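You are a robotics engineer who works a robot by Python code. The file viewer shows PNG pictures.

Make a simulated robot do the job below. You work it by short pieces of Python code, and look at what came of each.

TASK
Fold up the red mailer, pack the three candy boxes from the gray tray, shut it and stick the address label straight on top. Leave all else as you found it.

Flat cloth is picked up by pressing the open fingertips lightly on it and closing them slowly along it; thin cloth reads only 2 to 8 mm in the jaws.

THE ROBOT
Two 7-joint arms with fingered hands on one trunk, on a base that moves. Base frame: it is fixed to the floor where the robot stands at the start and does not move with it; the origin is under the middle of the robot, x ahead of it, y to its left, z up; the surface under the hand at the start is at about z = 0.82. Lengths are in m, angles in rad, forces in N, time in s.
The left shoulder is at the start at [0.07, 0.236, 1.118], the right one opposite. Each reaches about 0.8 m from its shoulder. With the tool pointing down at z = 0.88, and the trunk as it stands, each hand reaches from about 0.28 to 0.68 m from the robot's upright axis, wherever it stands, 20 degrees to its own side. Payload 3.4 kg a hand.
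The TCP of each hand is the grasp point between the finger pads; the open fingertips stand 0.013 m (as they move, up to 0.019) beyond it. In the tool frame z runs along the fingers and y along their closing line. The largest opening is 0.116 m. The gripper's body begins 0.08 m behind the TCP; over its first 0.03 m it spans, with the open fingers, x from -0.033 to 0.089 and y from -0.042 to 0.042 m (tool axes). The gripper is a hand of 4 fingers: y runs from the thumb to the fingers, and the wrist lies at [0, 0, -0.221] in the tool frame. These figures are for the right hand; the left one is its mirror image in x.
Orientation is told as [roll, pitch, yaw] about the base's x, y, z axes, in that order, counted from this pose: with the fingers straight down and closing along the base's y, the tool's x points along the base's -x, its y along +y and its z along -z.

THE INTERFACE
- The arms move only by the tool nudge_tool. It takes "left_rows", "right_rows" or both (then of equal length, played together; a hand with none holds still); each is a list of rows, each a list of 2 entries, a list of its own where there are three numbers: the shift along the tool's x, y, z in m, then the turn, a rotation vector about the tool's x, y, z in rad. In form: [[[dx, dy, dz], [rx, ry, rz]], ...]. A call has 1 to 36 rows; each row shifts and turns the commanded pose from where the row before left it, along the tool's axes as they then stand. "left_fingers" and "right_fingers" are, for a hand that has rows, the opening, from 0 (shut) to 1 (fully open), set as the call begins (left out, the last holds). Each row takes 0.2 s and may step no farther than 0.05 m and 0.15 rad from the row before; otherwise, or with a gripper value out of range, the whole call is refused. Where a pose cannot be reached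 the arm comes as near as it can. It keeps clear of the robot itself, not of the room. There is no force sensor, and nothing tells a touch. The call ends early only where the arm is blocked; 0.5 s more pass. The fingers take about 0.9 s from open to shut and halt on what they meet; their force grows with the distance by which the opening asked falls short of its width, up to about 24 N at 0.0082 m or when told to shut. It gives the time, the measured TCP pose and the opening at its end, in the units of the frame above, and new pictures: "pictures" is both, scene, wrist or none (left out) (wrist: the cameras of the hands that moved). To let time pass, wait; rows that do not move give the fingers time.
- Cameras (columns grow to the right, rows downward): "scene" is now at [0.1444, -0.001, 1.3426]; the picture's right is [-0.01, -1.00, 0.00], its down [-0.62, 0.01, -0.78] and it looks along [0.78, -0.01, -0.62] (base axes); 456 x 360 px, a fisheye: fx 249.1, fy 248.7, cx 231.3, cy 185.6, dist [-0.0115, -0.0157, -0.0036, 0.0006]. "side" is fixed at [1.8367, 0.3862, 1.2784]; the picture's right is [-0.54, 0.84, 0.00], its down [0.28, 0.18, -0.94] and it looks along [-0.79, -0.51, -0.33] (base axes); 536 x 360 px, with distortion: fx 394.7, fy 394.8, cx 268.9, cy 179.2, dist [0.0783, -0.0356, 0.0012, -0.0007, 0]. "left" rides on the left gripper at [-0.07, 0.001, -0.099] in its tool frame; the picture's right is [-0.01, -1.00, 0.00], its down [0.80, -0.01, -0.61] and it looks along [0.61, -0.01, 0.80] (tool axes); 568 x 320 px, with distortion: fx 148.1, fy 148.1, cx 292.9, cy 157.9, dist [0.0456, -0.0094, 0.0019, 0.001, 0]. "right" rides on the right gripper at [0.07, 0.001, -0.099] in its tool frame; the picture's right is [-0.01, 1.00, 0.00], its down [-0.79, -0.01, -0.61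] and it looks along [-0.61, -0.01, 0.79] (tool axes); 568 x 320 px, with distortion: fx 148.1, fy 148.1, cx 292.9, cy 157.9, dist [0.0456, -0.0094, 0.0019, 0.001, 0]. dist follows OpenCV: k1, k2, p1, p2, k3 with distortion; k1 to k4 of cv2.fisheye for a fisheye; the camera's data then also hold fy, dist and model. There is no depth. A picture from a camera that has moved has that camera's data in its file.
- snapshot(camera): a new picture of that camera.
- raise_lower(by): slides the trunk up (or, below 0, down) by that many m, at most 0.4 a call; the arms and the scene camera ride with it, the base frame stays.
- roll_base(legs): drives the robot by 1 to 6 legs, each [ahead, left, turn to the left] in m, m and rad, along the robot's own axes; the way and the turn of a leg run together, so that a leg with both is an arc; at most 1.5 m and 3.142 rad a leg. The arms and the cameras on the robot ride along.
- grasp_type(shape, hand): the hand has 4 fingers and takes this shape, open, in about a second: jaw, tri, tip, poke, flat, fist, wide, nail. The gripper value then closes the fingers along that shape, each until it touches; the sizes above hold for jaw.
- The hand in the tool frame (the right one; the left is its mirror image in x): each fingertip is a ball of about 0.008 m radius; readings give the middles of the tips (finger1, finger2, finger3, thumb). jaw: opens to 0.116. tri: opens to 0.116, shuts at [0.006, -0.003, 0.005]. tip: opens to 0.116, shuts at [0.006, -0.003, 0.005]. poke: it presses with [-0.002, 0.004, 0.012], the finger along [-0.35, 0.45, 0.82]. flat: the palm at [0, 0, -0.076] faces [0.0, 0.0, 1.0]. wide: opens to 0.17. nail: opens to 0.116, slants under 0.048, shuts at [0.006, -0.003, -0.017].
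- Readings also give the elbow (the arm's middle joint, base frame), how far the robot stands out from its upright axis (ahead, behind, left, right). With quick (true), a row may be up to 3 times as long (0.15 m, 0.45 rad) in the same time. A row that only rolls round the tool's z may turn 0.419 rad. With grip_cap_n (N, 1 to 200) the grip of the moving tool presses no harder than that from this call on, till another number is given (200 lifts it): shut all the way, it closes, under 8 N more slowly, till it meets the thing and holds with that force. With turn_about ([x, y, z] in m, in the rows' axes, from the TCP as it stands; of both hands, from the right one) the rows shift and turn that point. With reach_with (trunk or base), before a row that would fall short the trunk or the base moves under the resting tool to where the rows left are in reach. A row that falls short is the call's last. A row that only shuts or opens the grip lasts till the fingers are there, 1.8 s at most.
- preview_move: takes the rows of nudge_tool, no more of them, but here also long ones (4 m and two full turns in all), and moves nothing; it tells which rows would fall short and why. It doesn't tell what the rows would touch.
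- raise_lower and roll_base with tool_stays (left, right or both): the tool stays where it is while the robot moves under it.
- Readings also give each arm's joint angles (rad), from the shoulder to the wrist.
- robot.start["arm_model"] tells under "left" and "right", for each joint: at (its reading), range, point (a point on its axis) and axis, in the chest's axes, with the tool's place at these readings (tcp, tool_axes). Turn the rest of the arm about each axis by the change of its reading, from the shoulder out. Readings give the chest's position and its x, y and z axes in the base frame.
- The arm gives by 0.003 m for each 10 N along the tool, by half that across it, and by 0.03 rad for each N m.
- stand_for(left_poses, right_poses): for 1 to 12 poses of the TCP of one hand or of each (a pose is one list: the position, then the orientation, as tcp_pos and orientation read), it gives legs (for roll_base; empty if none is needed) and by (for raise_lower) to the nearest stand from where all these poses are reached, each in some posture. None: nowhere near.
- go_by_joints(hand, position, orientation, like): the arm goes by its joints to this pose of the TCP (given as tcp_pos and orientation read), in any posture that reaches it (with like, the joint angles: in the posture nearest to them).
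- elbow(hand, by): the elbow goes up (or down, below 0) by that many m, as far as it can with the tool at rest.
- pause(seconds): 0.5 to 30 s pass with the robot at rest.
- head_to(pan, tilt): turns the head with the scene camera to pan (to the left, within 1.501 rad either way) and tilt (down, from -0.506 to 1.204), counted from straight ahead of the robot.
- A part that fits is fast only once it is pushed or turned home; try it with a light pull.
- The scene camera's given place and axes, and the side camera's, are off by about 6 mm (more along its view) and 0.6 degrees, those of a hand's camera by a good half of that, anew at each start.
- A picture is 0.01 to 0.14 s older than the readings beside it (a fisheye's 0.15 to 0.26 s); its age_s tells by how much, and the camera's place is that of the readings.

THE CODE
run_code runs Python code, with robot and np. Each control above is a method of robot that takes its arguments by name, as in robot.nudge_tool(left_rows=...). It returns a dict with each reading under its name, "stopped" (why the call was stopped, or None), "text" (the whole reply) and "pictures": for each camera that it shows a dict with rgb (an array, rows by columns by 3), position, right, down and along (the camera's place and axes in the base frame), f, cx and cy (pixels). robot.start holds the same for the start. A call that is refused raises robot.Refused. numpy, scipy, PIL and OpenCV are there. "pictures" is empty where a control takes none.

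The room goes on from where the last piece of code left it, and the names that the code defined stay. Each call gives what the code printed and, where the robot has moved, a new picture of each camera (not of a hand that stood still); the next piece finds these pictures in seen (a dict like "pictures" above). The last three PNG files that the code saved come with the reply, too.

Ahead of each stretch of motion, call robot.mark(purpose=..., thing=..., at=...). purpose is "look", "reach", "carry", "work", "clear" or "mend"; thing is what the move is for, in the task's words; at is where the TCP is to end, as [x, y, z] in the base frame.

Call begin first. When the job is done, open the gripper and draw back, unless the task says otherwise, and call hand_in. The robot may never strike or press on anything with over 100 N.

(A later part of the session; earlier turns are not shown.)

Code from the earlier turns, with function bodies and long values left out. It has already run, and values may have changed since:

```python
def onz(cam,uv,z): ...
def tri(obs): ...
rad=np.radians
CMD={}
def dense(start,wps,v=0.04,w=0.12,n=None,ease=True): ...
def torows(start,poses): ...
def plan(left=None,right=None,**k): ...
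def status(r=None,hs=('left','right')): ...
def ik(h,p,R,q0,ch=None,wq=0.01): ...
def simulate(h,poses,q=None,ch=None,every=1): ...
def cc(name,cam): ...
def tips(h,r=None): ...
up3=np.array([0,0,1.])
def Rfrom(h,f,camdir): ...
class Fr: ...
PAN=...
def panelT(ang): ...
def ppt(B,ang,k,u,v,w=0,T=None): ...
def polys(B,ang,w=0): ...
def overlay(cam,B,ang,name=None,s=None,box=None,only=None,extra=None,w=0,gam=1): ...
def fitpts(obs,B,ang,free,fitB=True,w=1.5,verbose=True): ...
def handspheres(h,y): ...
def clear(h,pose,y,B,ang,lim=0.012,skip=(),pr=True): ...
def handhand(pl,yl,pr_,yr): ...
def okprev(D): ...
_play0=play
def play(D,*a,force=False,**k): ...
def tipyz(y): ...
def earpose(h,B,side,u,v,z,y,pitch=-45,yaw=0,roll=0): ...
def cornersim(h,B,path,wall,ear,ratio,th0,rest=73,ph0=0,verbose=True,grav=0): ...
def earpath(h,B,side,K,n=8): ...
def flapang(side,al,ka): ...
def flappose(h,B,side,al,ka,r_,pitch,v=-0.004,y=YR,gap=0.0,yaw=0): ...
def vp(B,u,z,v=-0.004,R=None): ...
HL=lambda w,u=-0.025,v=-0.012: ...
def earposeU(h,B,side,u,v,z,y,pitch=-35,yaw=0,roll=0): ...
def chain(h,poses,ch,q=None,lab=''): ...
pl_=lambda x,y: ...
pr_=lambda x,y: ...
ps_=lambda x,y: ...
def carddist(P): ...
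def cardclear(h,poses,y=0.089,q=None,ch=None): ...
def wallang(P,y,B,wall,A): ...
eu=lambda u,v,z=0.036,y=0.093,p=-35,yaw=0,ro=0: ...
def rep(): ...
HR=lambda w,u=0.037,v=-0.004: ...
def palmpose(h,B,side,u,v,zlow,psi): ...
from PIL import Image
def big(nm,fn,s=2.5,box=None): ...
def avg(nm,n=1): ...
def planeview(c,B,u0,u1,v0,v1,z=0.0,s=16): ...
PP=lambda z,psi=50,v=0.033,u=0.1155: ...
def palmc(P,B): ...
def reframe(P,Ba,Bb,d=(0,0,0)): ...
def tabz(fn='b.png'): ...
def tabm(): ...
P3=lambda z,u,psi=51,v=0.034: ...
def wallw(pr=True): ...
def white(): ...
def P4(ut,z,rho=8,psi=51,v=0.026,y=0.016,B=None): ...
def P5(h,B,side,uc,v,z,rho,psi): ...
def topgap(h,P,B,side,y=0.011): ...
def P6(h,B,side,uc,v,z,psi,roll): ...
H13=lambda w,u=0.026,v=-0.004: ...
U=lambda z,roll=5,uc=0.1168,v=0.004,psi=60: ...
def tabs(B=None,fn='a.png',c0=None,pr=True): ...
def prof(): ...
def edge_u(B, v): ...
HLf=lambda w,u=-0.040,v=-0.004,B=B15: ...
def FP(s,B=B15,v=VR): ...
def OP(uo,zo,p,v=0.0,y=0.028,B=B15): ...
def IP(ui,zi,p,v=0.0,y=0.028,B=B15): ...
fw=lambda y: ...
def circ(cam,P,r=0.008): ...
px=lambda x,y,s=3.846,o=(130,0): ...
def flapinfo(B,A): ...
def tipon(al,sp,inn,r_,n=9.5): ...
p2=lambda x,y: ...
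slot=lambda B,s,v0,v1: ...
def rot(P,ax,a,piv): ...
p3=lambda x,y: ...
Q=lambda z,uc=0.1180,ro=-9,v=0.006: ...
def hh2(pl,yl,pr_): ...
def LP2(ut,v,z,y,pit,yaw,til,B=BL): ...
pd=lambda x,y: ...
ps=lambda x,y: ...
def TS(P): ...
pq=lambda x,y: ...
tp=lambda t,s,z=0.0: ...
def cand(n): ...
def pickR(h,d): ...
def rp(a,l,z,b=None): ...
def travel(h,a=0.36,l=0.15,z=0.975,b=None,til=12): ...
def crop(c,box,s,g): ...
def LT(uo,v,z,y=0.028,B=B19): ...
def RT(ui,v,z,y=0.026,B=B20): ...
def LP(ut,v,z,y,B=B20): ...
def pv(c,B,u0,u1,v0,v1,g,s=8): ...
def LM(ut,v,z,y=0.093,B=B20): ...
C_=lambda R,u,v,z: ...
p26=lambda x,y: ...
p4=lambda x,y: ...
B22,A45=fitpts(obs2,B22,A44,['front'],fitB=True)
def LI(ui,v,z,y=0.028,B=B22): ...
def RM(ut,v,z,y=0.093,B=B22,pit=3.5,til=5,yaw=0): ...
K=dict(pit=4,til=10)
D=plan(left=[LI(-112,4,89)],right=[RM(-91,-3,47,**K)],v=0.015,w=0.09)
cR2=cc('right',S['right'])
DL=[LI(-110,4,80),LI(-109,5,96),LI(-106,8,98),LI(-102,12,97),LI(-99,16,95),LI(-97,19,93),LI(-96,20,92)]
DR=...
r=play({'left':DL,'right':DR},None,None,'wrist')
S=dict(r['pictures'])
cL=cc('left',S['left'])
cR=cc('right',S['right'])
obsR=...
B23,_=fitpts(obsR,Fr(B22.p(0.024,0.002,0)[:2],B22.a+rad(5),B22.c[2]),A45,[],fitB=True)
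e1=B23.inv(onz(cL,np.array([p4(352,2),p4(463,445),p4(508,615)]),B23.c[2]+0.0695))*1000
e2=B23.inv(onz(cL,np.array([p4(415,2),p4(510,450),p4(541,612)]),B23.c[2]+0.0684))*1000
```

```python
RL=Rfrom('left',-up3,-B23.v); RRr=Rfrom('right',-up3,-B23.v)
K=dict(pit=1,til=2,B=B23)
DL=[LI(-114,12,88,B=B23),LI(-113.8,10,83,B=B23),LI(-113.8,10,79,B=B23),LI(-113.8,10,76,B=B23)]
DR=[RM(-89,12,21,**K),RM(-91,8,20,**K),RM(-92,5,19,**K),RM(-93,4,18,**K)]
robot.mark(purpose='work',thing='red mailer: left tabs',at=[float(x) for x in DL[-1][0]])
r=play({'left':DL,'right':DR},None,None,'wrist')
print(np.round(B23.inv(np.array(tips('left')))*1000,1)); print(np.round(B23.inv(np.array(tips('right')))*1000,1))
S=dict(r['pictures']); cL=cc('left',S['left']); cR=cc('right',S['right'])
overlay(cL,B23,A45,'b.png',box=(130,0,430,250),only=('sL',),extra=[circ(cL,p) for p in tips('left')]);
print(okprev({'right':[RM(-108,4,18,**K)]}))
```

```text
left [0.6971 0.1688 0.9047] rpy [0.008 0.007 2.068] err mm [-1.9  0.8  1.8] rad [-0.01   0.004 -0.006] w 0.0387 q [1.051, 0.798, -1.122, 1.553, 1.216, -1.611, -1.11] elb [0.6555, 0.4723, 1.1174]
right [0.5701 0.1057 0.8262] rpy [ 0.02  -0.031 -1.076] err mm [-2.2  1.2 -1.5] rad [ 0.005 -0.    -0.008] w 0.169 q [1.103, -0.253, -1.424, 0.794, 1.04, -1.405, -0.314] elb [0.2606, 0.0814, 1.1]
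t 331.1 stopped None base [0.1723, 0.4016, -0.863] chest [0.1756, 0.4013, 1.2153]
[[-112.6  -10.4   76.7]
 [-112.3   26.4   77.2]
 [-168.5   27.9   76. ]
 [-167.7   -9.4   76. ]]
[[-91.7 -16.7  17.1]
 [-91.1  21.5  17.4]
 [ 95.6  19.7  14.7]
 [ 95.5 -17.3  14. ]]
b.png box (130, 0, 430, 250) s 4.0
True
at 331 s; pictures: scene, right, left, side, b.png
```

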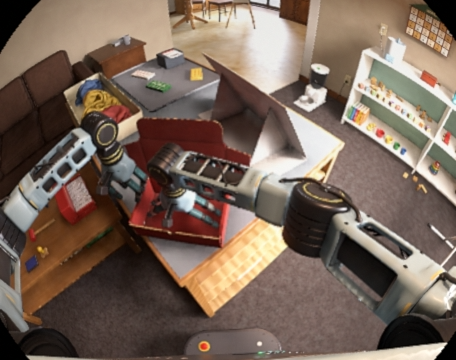

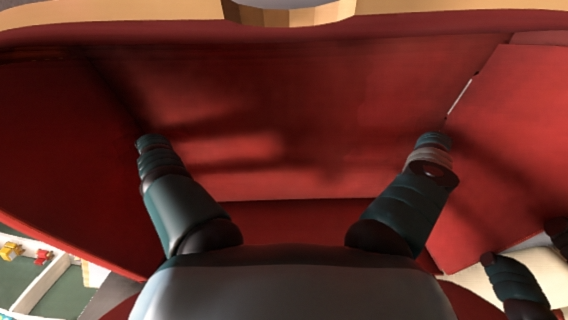

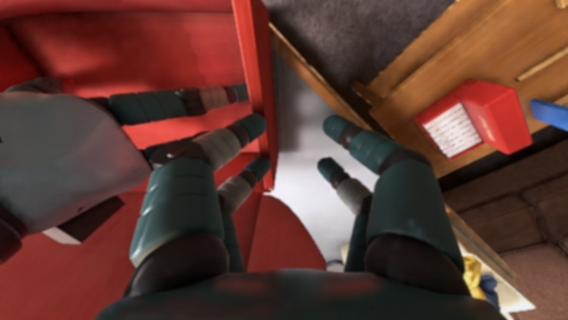

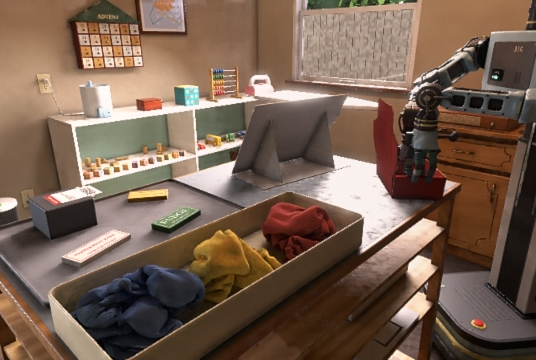

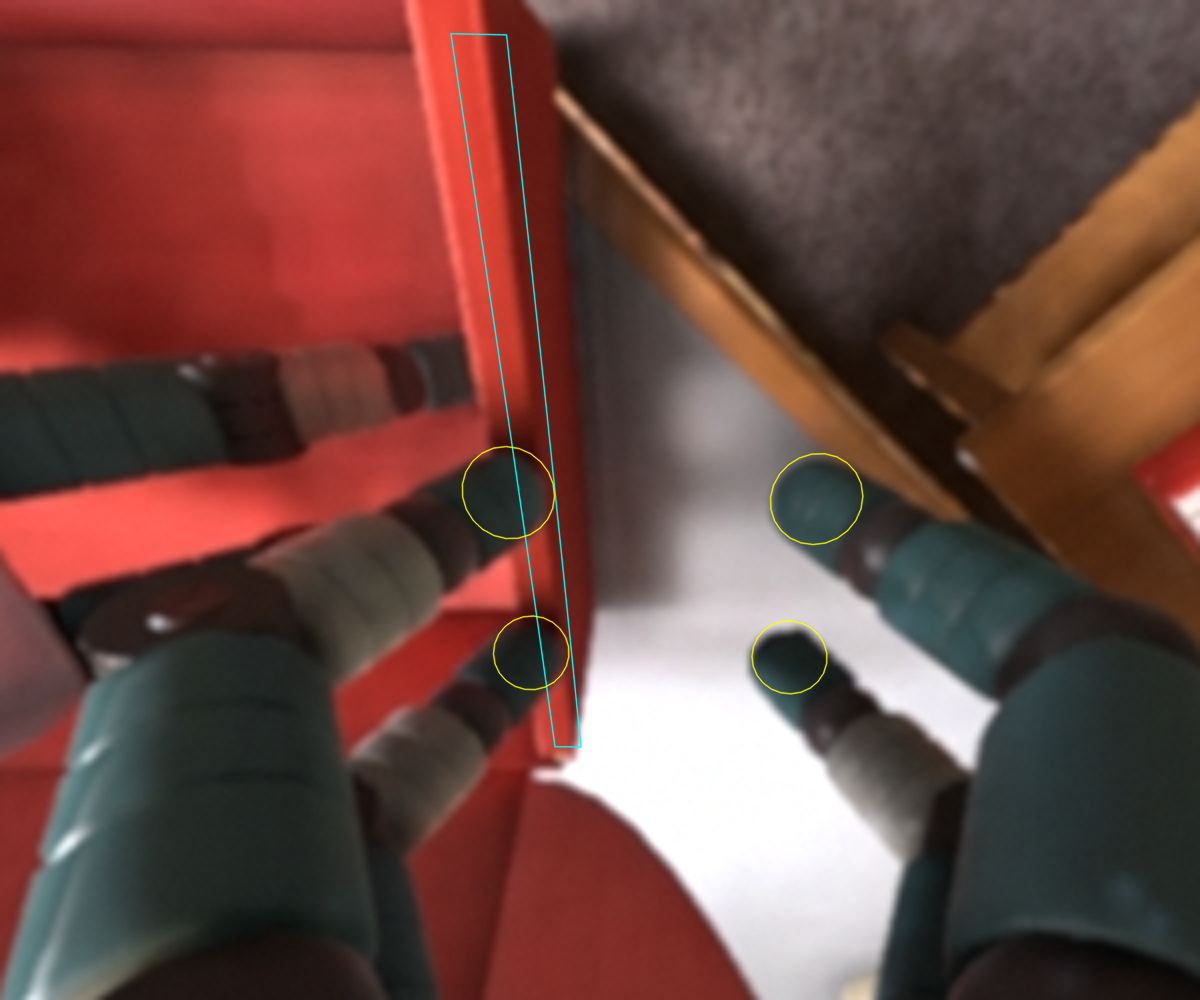

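```python
DL=[LI(-113.8,10,z,B=B23) for z in (76,75.5,75,73,71,69,68,68)]
DR=[RM(u,4,z,**K) for u,z in ((-98,18),(-102,18),(-104,18),(-104.5,17.5),(-105,17),(-105,16),(-105,15.5),(-105,15.5))]
r=play({'left':DL,'right':DR},None,None,'wrist')
print(np.round(B23.inv(np.array(tips('left')))*1000,1)); print(np.round(B23.inv(np.array(tips('right')))*1000,1))
S=dict(r['pictures']); cR2=cc('right',S['right'])
Image.fromarray(np.hstack([pv(cR2,B23,-130,-90,-80,20,1.0,10),pv(cR,B23,-130,-90,-80,20,1.0,10),pv(cR2,B23,90,130,-80,20,2.4,10)])).save('a.png'); big('right','b.png',2); big('left','c.png',2)
```

```text
left [0.6952 0.1665 0.9025] rpy [0.015 0.008 2.072] err mm [-3.8 -1.5  7.6] rad [-0.014  0.009 -0.002] w 0.0384 q [1.045, 0.796, -1.117, 1.534, 1.222, -1.602, -1.124] elb [0.6576, 0.4727, 1.1184]
right [0.5773 0.1085 0.8246] rpy [ 0.03  -0.033 -1.067] err mm [-5.5 -1.8 -0.6] rad [ 0.008 -0.01   0.001] w 0.1699 q [1.107, -0.323, -1.415, 0.668, 1.042, -1.372, -0.368] elb [0.2736, 0.1001, 1.1032]
t 333.4 stopped None base [0.1723, 0.4016, -0.863] chest [0.1721, 0.4017, 1.2153]
[[-110.4   -9.8   75.2]
 [-110.9   28.9   75.6]
 [-165.8   28.9   73.6]
 [-164.8   -8.4   73.6]]
[[ -98.7  -16.3   16.1]
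 [-100.    21.5   17.8]
 [  87.9   21.5   12.2]
 [  88.1  -15.5   11.4]]
at 333 s; pictures: scene, right, side, a.png, b.png, c.png
```

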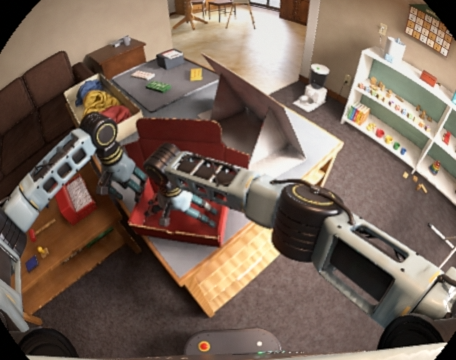

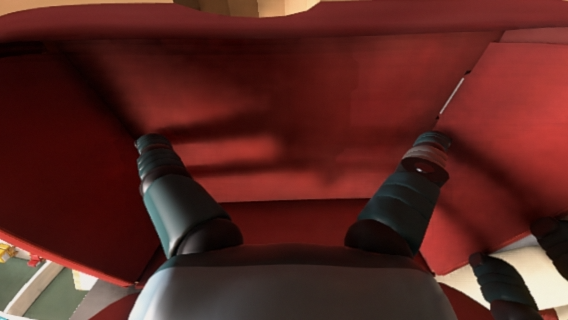

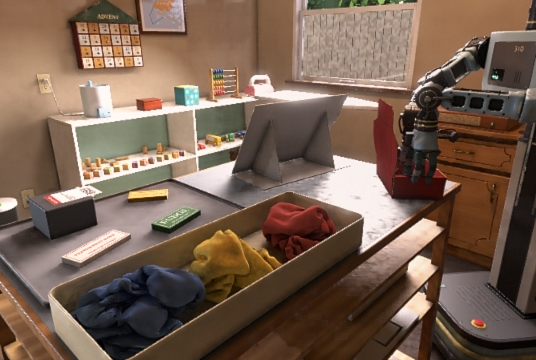

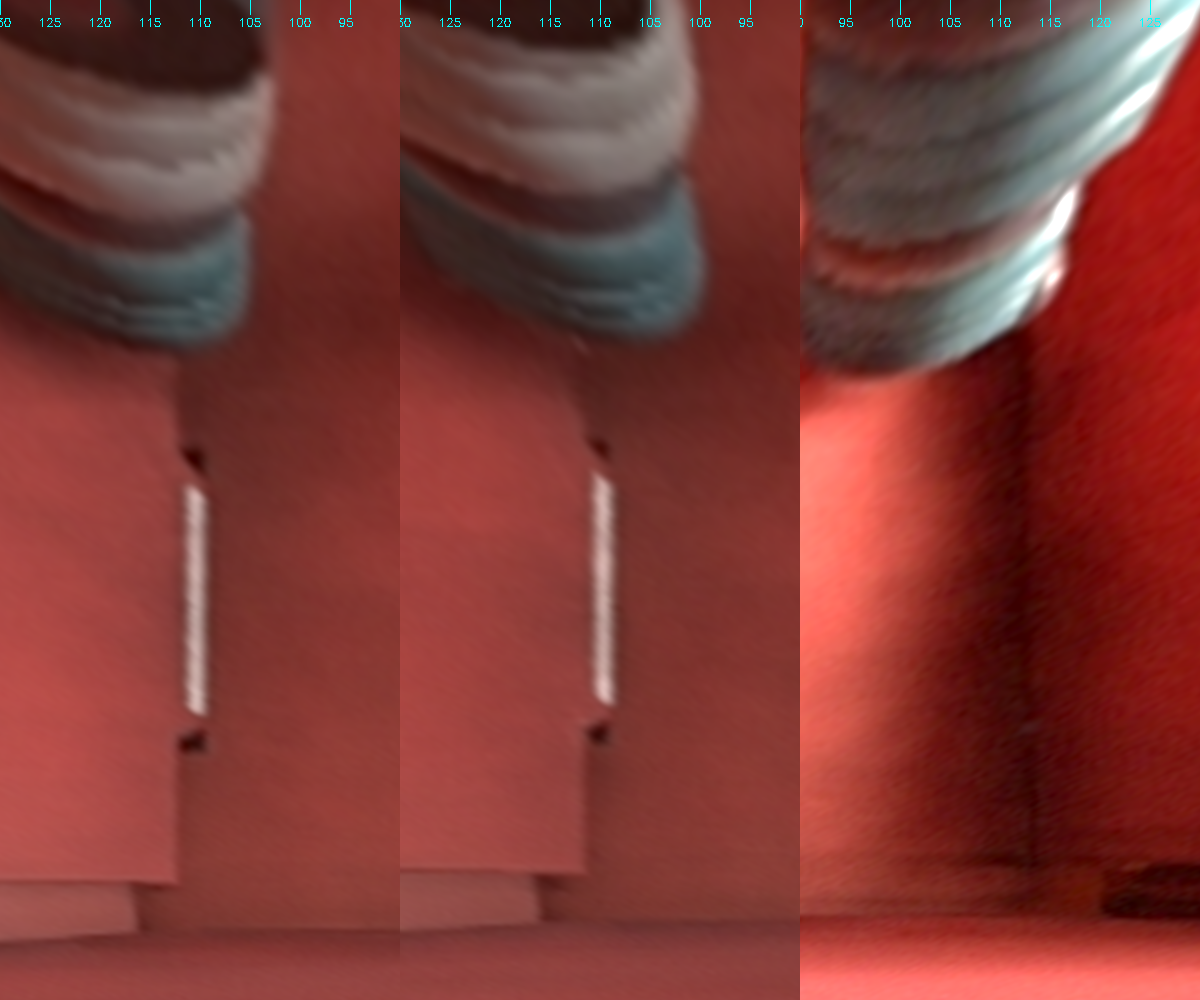

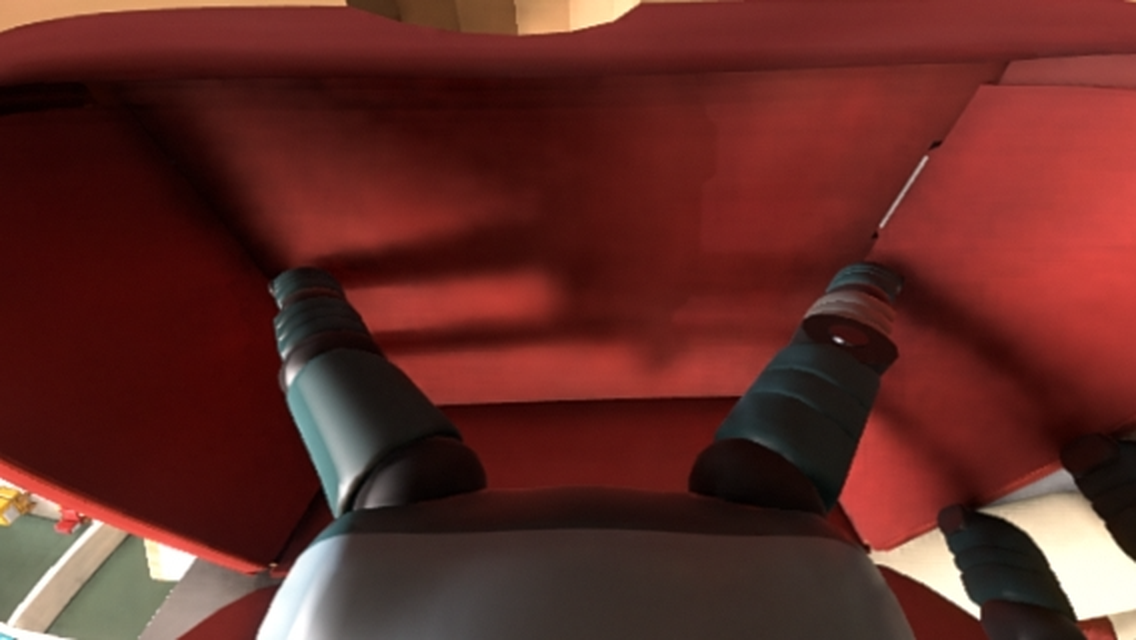

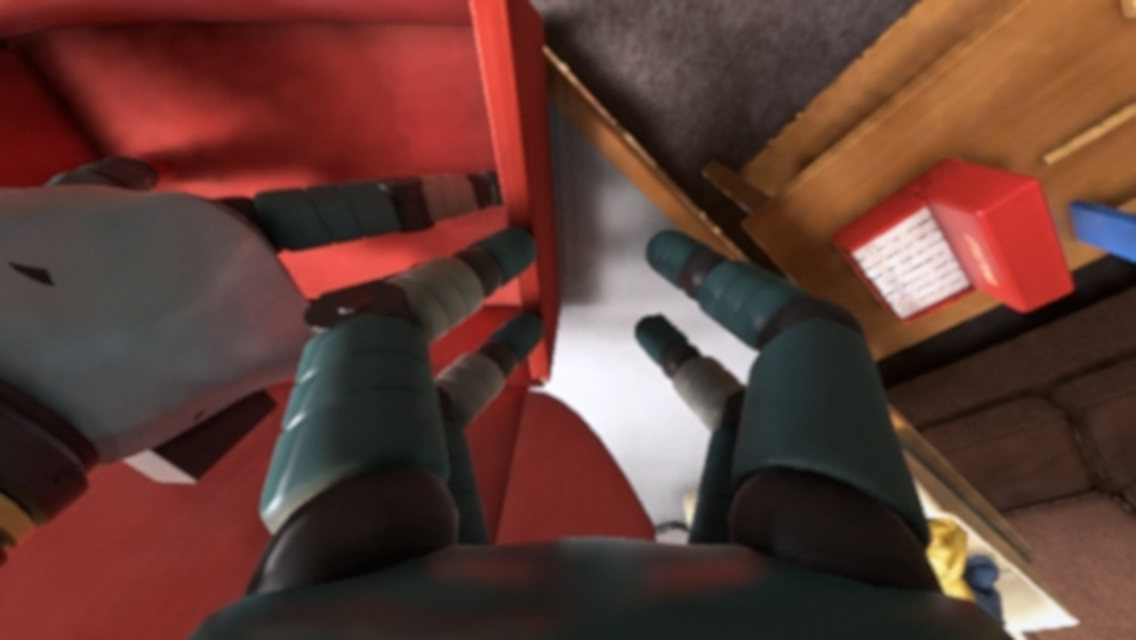

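```python
DL=[LI(-113.3,10,z,B=B23) for z in (67,66,65,64.5,64.5,64.5)]
DR=[RM(u,4,z,**K) for u,z in ((-104.5,15),(-103.5,14.5),(-102.5,14.5),(-101.5,14.5),(-101,14.5),(-101,14.5))]
r=play({'left':DL,'right':DR},None,None,'wrist')
print(np.round(B23.inv(np.array(tips('left')))*1000,1)); print(np.round(B23.inv(np.array(tips('right')))*1000,1))
S=dict(r['pictures']); cR3=cc('right',robot.snapshot(camera='right')['pictures']['right'])
Image.fromarray(np.hstack([pv(cR3,B23,-130,-90,-80,20,1.0,10),pv(cR2,B23,-130,-90,-80,20,1.0,10),pv(cR3,B23,90,130,-80,20,2.4,10)])).save('a.png')
```

```text
left [0.696  0.1679 0.9025] rpy [0.024 0.    2.071] err mm [-2.5  0.1 11.1] rad [-0.012  0.021 -0.003] w 0.0389 q [1.045, 0.789, -1.117, 1.52, 1.229, -1.604, -1.134] elb [0.6534, 0.4693, 1.1155]
right [0.5767 0.1085 0.8216] rpy [ 0.02  -0.031 -1.069] err mm [-2.6  0.1 -2.6] rad [ 0.005 -0.    -0.001] w 0.1685 q [1.107, -0.33, -1.417, 0.656, 1.04, -1.374, -0.372] elb [0.274, 0.0982, 1.1008]
t 336.1 stopped None base [0.1723, 0.4016, -0.863] chest [0.174, 0.4027, 1.216]
[[-111.6  -10.6   74.8]
 [-110.2   27.5   74.4]
 [-167.1   28.    73.2]
 [-166.2   -9.3   73.5]]
[[-97.  -16.4  11.1]
 [-98.5  22.   12.3]
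 [ 88.4  21.   10.1]
 [ 88.5 -16.    9.4]]
at 336 s; pictures: scene, side, a.png
```

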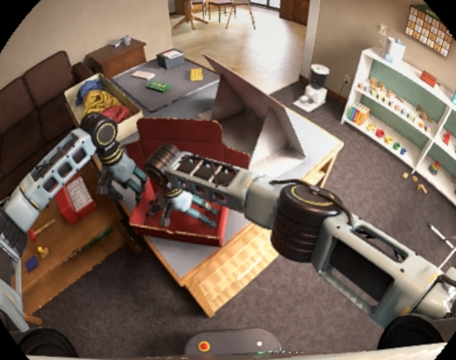

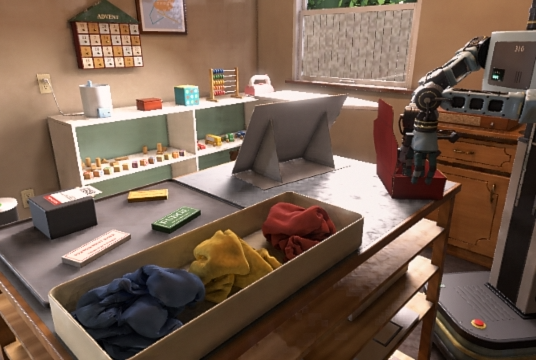

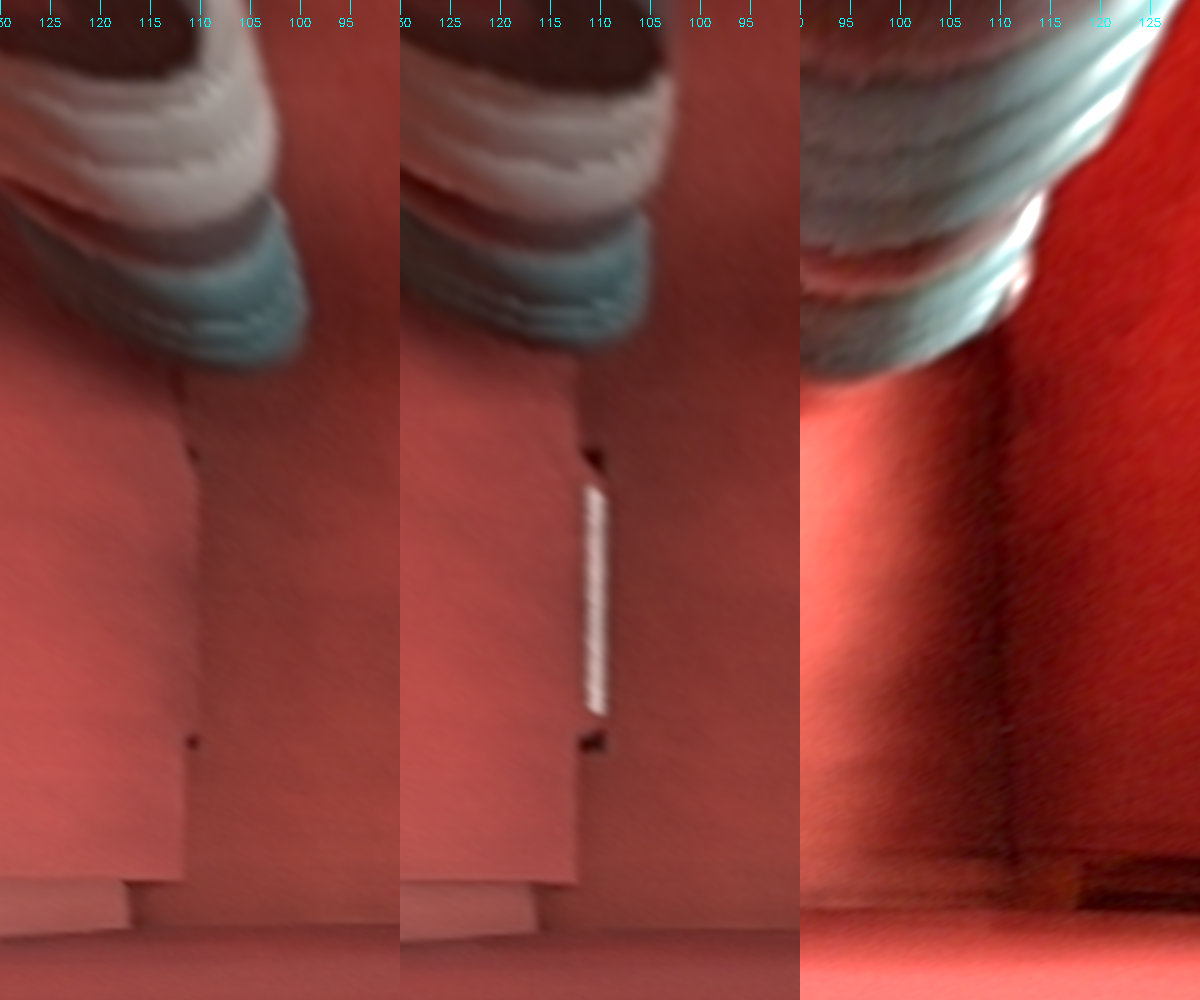

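```python
import inspect
status()
```

```text
left [0.696  0.1679 0.9025] rpy [0.024 0.    2.071] err mm [-2.5  0.1 11.1] rad [-0.012  0.021 -0.003] w 0.0389 q [1.045, 0.789, -1.117, 1.52, 1.229, -1.604, -1.134] elb [0.6534, 0.4693, 1.1155]
right [0.5767 0.1085 0.8216] rpy [ 0.02  -0.031 -1.069] err mm [-2.6  0.1 -2.6] rad [ 0.005 -0.    -0.001] w 0.1685 q [1.107, -0.33, -1.417, 0.656, 1.04, -1.374, -0.372] elb [0.274, 0.0982, 1.1008]
t 336.1 stopped None base [0.1723, 0.4016, -0.863] chest [0.174, 0.4027, 1.216]
at 336 s; pictures: none, as the robot has not moved
```

```python
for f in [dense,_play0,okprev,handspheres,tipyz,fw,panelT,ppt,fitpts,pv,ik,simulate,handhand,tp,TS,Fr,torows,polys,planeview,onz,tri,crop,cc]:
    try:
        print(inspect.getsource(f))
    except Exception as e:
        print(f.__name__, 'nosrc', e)
print(A45); print({k:(v[0],v[1],v[2]) for k,v in PAN.items()})
for c in ['scene','side','left','right']:
    S[c]=robot.snapshot(camera=c)['pictures'][c]
big('scene','a.png',2.5); big('side','b.png',2.5)
```

```text
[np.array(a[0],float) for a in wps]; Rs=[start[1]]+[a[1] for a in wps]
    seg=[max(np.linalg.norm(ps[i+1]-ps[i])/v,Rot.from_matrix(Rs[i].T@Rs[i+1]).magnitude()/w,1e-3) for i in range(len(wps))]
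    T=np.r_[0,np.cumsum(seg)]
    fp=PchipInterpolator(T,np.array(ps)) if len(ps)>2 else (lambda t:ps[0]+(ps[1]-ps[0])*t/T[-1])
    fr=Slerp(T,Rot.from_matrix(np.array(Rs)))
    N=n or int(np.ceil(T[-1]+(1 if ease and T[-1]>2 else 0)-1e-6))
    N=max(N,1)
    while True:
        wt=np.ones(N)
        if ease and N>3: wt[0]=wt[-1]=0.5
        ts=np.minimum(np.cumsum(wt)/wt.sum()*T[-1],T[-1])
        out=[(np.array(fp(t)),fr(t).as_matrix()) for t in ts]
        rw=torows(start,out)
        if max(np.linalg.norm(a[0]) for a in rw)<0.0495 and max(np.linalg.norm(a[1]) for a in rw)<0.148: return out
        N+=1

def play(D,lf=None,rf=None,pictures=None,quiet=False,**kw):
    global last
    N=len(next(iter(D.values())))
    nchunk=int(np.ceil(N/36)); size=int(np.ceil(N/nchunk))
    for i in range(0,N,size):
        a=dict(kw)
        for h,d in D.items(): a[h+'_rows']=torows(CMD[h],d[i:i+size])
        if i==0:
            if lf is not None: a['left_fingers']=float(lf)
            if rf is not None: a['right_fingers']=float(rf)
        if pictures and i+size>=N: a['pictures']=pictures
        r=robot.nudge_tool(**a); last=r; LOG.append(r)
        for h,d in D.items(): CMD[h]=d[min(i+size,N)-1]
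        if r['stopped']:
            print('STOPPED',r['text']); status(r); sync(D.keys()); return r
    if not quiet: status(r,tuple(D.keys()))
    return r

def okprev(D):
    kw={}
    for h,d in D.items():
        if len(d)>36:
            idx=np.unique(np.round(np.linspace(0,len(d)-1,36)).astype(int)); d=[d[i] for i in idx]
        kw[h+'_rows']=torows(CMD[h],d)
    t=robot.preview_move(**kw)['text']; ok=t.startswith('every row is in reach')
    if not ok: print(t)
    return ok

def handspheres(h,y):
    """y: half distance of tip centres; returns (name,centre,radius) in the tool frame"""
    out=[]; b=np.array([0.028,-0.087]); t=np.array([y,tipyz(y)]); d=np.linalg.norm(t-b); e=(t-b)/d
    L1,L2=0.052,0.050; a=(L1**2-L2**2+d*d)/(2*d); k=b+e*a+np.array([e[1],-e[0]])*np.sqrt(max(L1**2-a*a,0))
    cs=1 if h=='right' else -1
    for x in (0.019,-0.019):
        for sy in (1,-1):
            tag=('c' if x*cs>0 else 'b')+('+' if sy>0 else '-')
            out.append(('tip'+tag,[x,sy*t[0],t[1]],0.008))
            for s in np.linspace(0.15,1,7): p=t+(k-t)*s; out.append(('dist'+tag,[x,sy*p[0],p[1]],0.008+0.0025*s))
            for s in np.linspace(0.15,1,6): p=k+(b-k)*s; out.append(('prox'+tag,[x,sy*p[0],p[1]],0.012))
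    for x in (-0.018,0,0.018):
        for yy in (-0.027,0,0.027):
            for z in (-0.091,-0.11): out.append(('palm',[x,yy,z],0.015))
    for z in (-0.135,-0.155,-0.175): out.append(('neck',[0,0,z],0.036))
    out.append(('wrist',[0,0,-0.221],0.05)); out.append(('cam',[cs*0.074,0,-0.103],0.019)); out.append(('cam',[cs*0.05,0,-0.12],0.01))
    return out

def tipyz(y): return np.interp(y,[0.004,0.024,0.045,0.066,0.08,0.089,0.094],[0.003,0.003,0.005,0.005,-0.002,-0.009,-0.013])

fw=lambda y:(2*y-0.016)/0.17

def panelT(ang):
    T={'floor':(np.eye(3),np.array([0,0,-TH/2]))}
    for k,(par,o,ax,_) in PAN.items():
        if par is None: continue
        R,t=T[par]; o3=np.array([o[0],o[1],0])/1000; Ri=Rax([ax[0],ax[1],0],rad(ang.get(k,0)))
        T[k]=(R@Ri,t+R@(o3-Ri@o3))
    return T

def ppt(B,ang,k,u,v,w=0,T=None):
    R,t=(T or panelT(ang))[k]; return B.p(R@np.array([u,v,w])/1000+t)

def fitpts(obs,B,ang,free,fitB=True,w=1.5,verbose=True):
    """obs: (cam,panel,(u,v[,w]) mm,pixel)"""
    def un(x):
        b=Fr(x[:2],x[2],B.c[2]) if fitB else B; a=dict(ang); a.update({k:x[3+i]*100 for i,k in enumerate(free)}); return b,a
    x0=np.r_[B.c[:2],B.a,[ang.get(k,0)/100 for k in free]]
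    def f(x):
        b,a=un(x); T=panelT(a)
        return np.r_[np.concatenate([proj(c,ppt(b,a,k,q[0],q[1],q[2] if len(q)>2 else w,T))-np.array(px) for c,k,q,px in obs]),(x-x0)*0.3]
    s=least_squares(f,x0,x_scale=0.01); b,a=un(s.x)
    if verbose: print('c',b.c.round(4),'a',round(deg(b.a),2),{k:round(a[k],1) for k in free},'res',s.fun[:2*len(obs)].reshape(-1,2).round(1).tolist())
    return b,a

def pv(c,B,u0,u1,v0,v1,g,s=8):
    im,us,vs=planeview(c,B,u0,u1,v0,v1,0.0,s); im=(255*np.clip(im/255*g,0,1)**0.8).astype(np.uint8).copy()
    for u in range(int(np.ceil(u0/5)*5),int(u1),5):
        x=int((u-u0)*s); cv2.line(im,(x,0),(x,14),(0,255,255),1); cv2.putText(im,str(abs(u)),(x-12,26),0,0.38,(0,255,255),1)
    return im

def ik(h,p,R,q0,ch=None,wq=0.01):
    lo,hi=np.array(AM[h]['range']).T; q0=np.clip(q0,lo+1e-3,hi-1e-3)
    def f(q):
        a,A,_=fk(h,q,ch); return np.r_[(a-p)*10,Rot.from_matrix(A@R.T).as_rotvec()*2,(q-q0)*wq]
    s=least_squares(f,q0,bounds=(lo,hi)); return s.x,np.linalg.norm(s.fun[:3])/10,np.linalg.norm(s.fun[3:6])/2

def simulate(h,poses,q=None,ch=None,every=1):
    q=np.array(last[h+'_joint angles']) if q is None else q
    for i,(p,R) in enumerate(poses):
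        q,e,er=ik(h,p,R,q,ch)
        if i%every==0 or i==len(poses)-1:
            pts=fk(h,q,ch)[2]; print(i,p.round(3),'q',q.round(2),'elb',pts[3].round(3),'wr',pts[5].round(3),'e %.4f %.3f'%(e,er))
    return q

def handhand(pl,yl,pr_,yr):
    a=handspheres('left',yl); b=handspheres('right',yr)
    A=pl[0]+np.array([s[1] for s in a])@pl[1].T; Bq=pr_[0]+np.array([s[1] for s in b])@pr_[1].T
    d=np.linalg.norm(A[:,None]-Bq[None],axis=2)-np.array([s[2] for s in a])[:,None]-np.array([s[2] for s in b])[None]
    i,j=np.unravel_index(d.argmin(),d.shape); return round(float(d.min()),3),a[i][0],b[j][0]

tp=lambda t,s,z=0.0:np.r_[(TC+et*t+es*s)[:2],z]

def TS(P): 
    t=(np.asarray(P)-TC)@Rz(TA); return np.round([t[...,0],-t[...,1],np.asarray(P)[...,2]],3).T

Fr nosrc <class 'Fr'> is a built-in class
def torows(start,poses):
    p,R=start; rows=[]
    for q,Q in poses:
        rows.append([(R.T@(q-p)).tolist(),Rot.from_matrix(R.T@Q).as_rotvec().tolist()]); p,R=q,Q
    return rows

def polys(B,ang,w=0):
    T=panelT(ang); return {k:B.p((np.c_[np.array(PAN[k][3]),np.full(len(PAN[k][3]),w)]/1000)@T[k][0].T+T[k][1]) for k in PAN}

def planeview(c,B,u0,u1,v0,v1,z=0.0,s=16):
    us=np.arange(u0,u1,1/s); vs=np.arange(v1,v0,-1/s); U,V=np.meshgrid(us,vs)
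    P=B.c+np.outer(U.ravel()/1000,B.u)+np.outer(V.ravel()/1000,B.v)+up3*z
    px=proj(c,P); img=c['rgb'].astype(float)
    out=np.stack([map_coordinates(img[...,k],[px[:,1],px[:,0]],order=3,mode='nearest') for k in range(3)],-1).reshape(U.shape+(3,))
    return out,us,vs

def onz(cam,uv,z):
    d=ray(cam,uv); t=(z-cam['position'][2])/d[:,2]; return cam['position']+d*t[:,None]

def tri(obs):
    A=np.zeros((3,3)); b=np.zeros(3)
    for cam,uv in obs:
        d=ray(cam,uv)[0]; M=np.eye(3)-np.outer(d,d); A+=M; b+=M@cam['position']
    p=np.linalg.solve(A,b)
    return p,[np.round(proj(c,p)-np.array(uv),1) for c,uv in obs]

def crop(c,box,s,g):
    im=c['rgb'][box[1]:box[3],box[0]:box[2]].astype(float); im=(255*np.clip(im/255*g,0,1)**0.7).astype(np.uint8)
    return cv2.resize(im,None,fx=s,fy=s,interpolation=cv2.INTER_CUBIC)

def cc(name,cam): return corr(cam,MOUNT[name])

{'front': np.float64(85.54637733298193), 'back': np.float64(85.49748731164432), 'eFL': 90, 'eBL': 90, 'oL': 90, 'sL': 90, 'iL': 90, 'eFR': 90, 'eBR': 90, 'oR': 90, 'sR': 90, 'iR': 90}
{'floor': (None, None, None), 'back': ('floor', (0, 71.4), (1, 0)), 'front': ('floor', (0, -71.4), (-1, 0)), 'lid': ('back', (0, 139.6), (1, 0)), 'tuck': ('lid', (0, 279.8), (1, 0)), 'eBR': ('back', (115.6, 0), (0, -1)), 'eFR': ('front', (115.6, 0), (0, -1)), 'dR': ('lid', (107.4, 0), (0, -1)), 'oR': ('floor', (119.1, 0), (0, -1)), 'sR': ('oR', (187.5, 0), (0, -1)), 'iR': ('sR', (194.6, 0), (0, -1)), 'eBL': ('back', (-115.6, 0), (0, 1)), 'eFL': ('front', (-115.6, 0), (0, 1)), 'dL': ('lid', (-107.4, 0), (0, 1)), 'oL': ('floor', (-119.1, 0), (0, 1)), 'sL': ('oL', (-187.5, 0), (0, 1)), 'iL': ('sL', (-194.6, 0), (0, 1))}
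at 336 s; pictures: a.png, b.png
```

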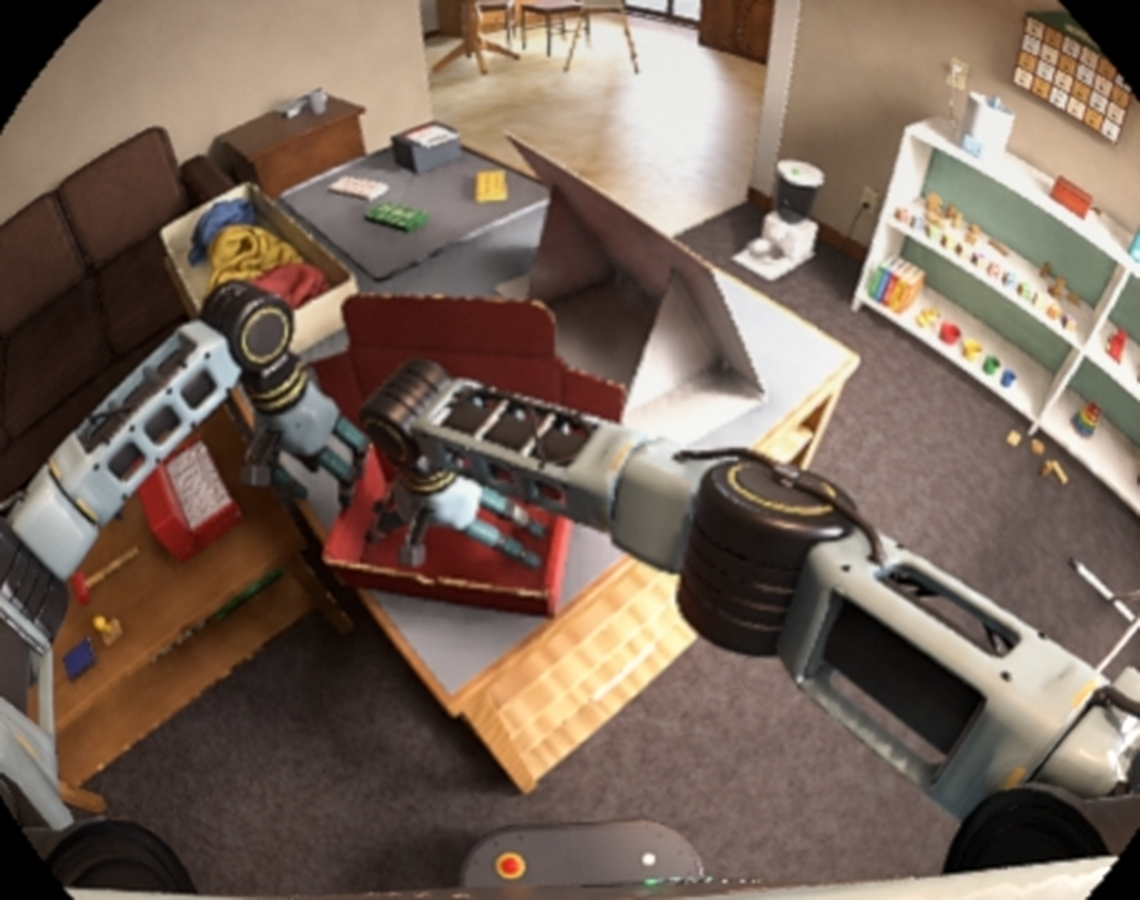

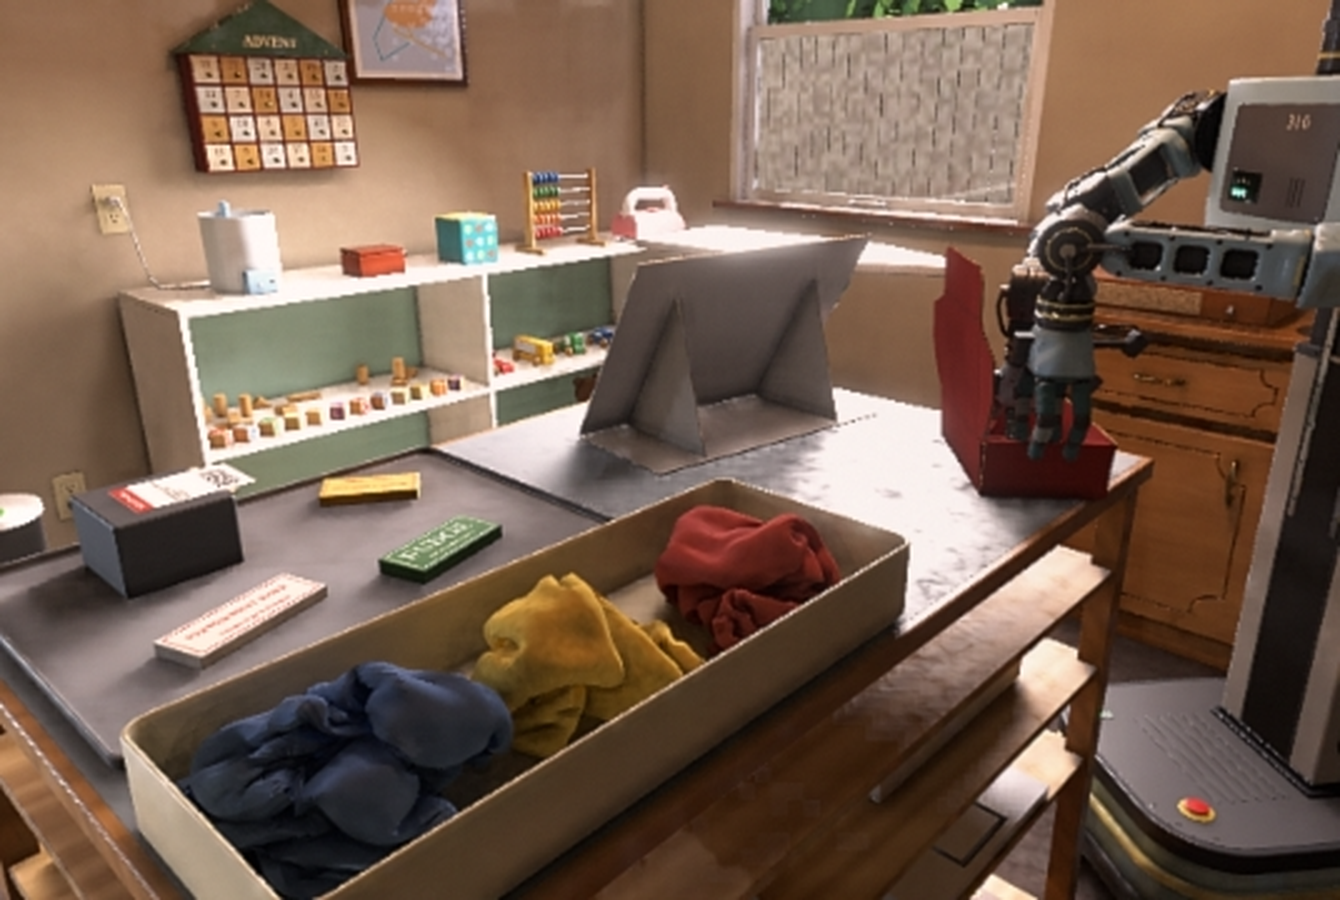

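```python
pr0=CMD['right']; pl0=CMD['left']
pr1=RM(-92,4,19,**K); pr2=RM(-92,4,30,**K)
pl1=LI(-113.3,10,80,B=B23); pl2=LI(-120,10,130,B=B23)
for p in (pr1,pr2): clear('right',p,0.093,B23,A45)
robot.mark(purpose='clear',thing='red mailer',at=pl2[0].tolist())
D={'right':dense(pr0,[pr1],n=2)+dense(pr1,[pr2],n=6),'left':[pl0,pl0]+dense(pl0,[pl1,pl2],n=6)}
print(len(D['right']),len(D['left']))
r=play(D,pictures='both')
S.update(r['pictures'])
Image.fromarray(crop(S['right'],(0,0,568,320),2.6,1.6)).save('a.png'); Image.fromarray(crop(S['left'],(0,0,568,320),2.6,1.3)).save('b.png')
```

```text
right floor: tipc- 7, tipb- 8, tipc+ 10, tipb+ 12 | iR: tipb- 8, tipc- 8, distc- 11, distb- 11 | iL: tipc+ 10, tipb+ 10 | table: tipc- 10, tipb- 11
   right iR: tipb- 8, tipc- 8, distc- 11, distb- 11 | iL: tipc+ 10, tipb+ 10
8 8
right [0.5699 0.1036 0.8354] rpy [ 0.018 -0.031 -1.069] err mm [-1.5 -0.5 -4.3] rad [ 0.004  0.001 -0.001] w 0.1675 q [1.115, -0.229, -1.405, 0.852, 1.037, -1.443, -0.298] elb [0.2598, 0.0748, 1.0984]
left [0.7034 0.1736 0.9545] rpy [0.000e+00 1.000e-03 2.068e+00] err mm [-1.   2.6 -2.4] rad [-0.001 -0.    -0.006] w 0.0389 q [1.152, 0.829, -1.108, 1.59, 1.288, -1.712, -1.1] elb [0.6619, 0.4757, 1.1383]
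t 339.1 stopped None base [0.1723, 0.4016, -0.863] chest [0.1784, 0.4006, 1.2131]
at 339 s; pictures: scene, right, left, side, a.png, b.png
```

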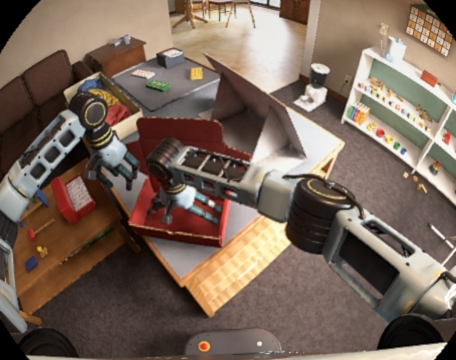

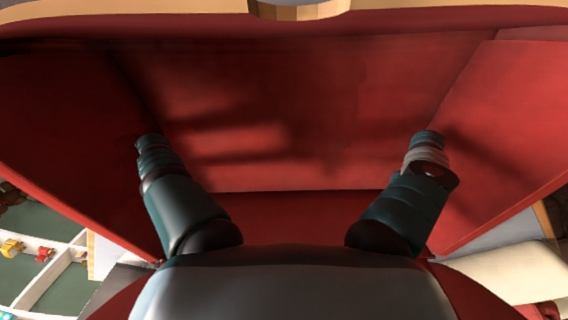

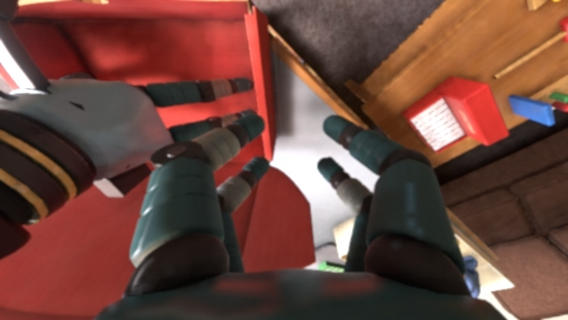

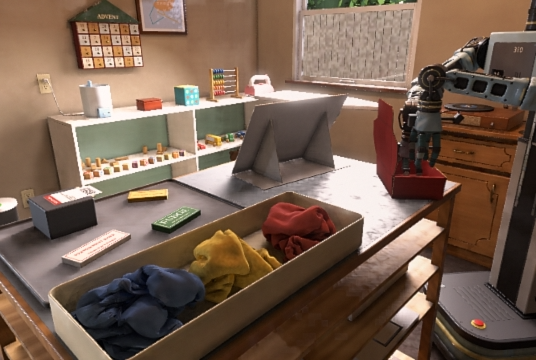

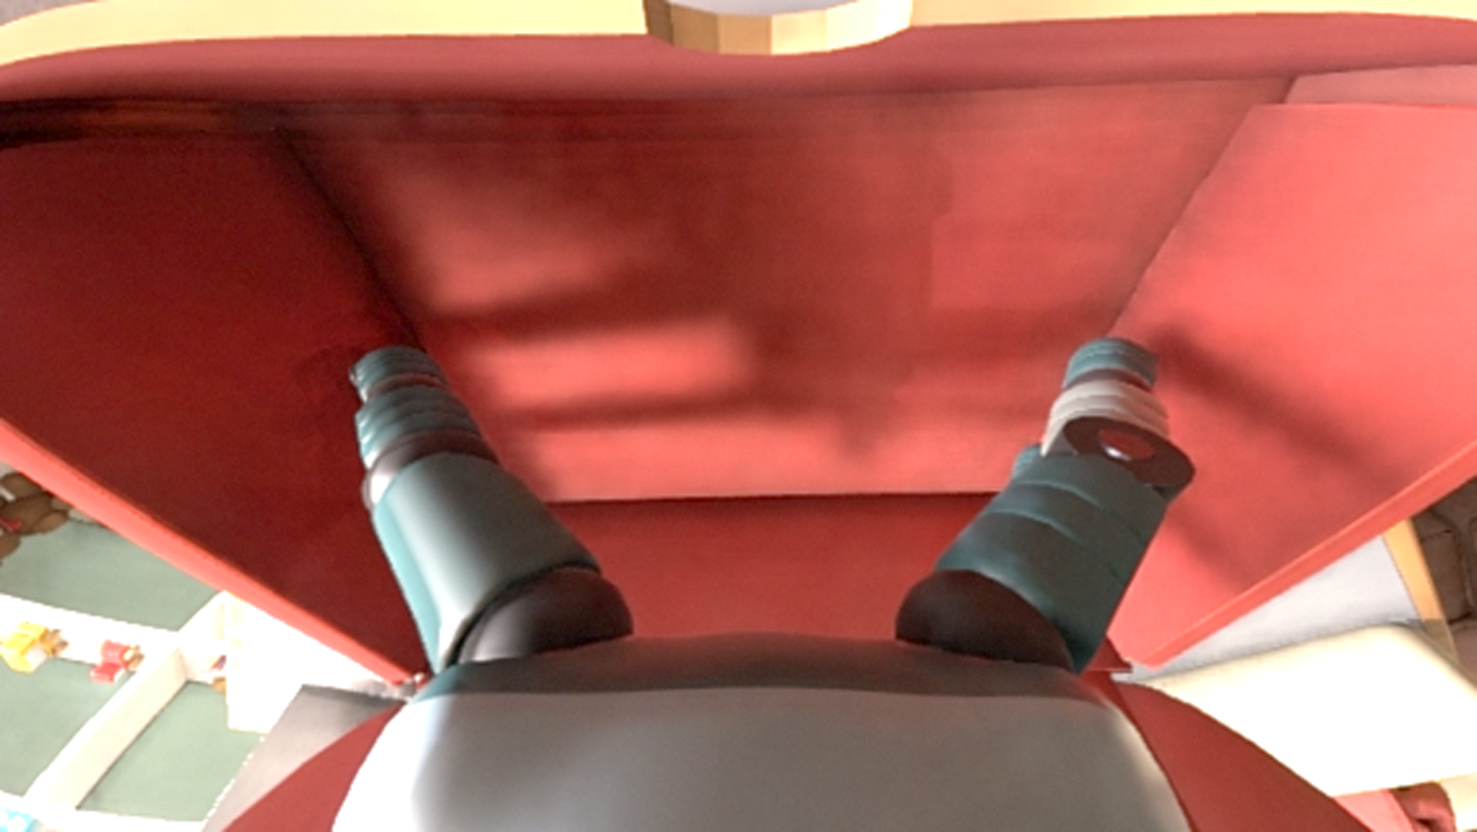

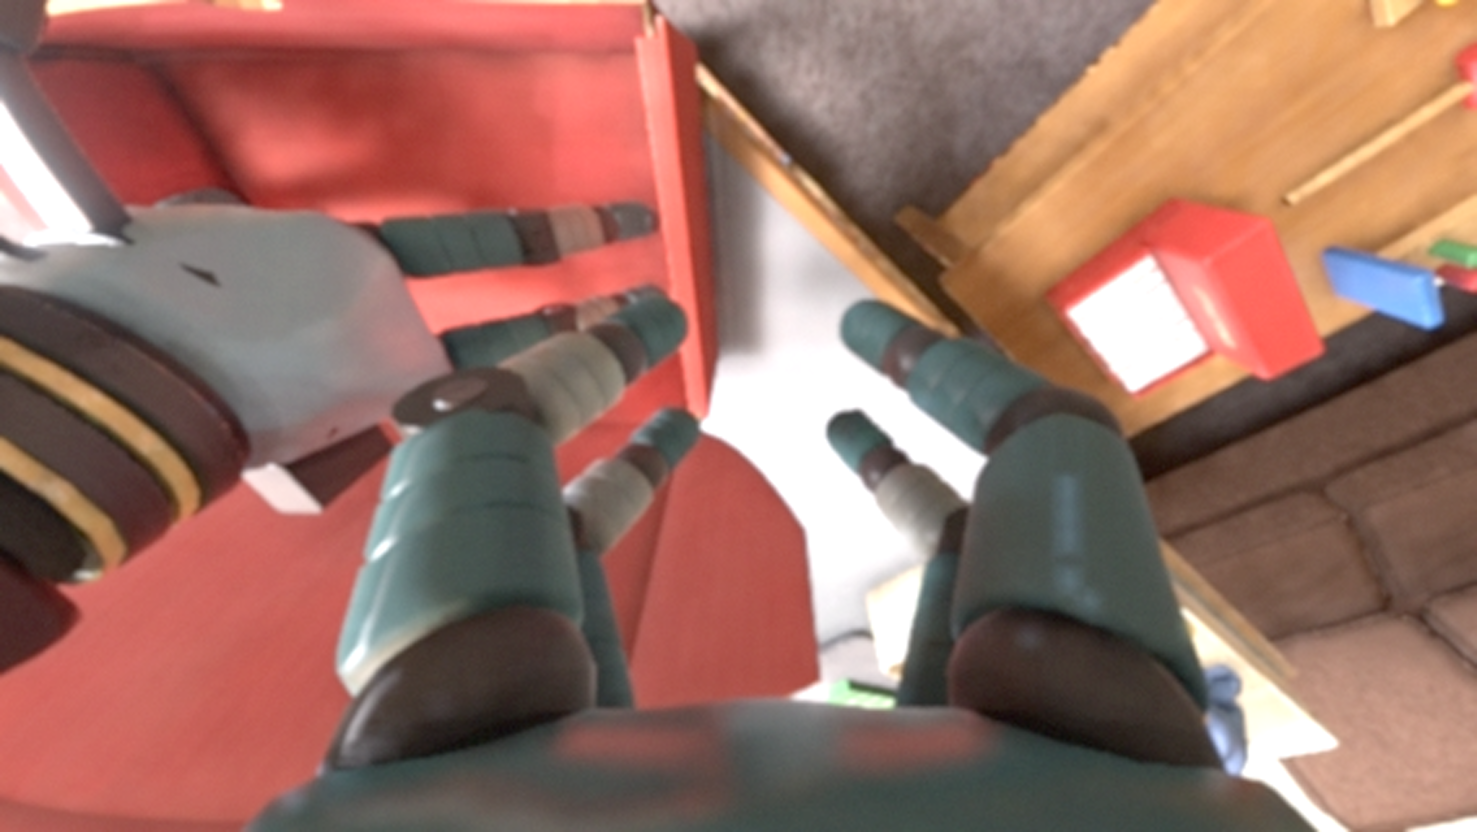

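```python
pr3=RM(-92,-4,108,**K)
D={'right':dense(CMD['right'],[pr3],n=5)}
for p in D['right']: clear('right',p,0.093,B23,A45)
robot.mark(purpose='clear',thing='red mailer',at=pr3[0].tolist())
r=play(D,pictures='both')
S.update(r['pictures'])
Image.fromarray(crop(S['right'],(100,0,470,220),4,1.7)).save('a.png'); big('scene','b.png',6,(110,100,260,260))
```

```text
right iR: tipb- 8, tipc- 8, distc- 11, distb- 11 | iL: tipb+ 10, tipc+ 10
   right sR: tipb- 11, distb- 12, tipc- 12, distc- 12 | iR: tipb- 8, tipc- 8, distc- 11, distb- 11 | sL: tipb+ 12 | iL: tipc+ 10, tipb+ 10
   right sR: tipc- 10, tipb- 11 | iR: tipc- 10, tipb- 11
   right 
   right 
right [0.5645 0.1124 0.9162] rpy [ 0.018 -0.031 -1.069] err mm [-3.   1.3 -1.5] rad [ 0.004  0.001 -0.001] w 0.1674 q [1.236, -0.164, -1.354, 1.061, 1.122, -1.609, -0.195] elb [0.2566, 0.0491, 1.125]
t 340.6 stopped None base [0.1723, 0.4016, -0.863] chest [0.177, 0.4019, 1.2119]
at 341 s; pictures: scene, right, side, a.png, b.png
```

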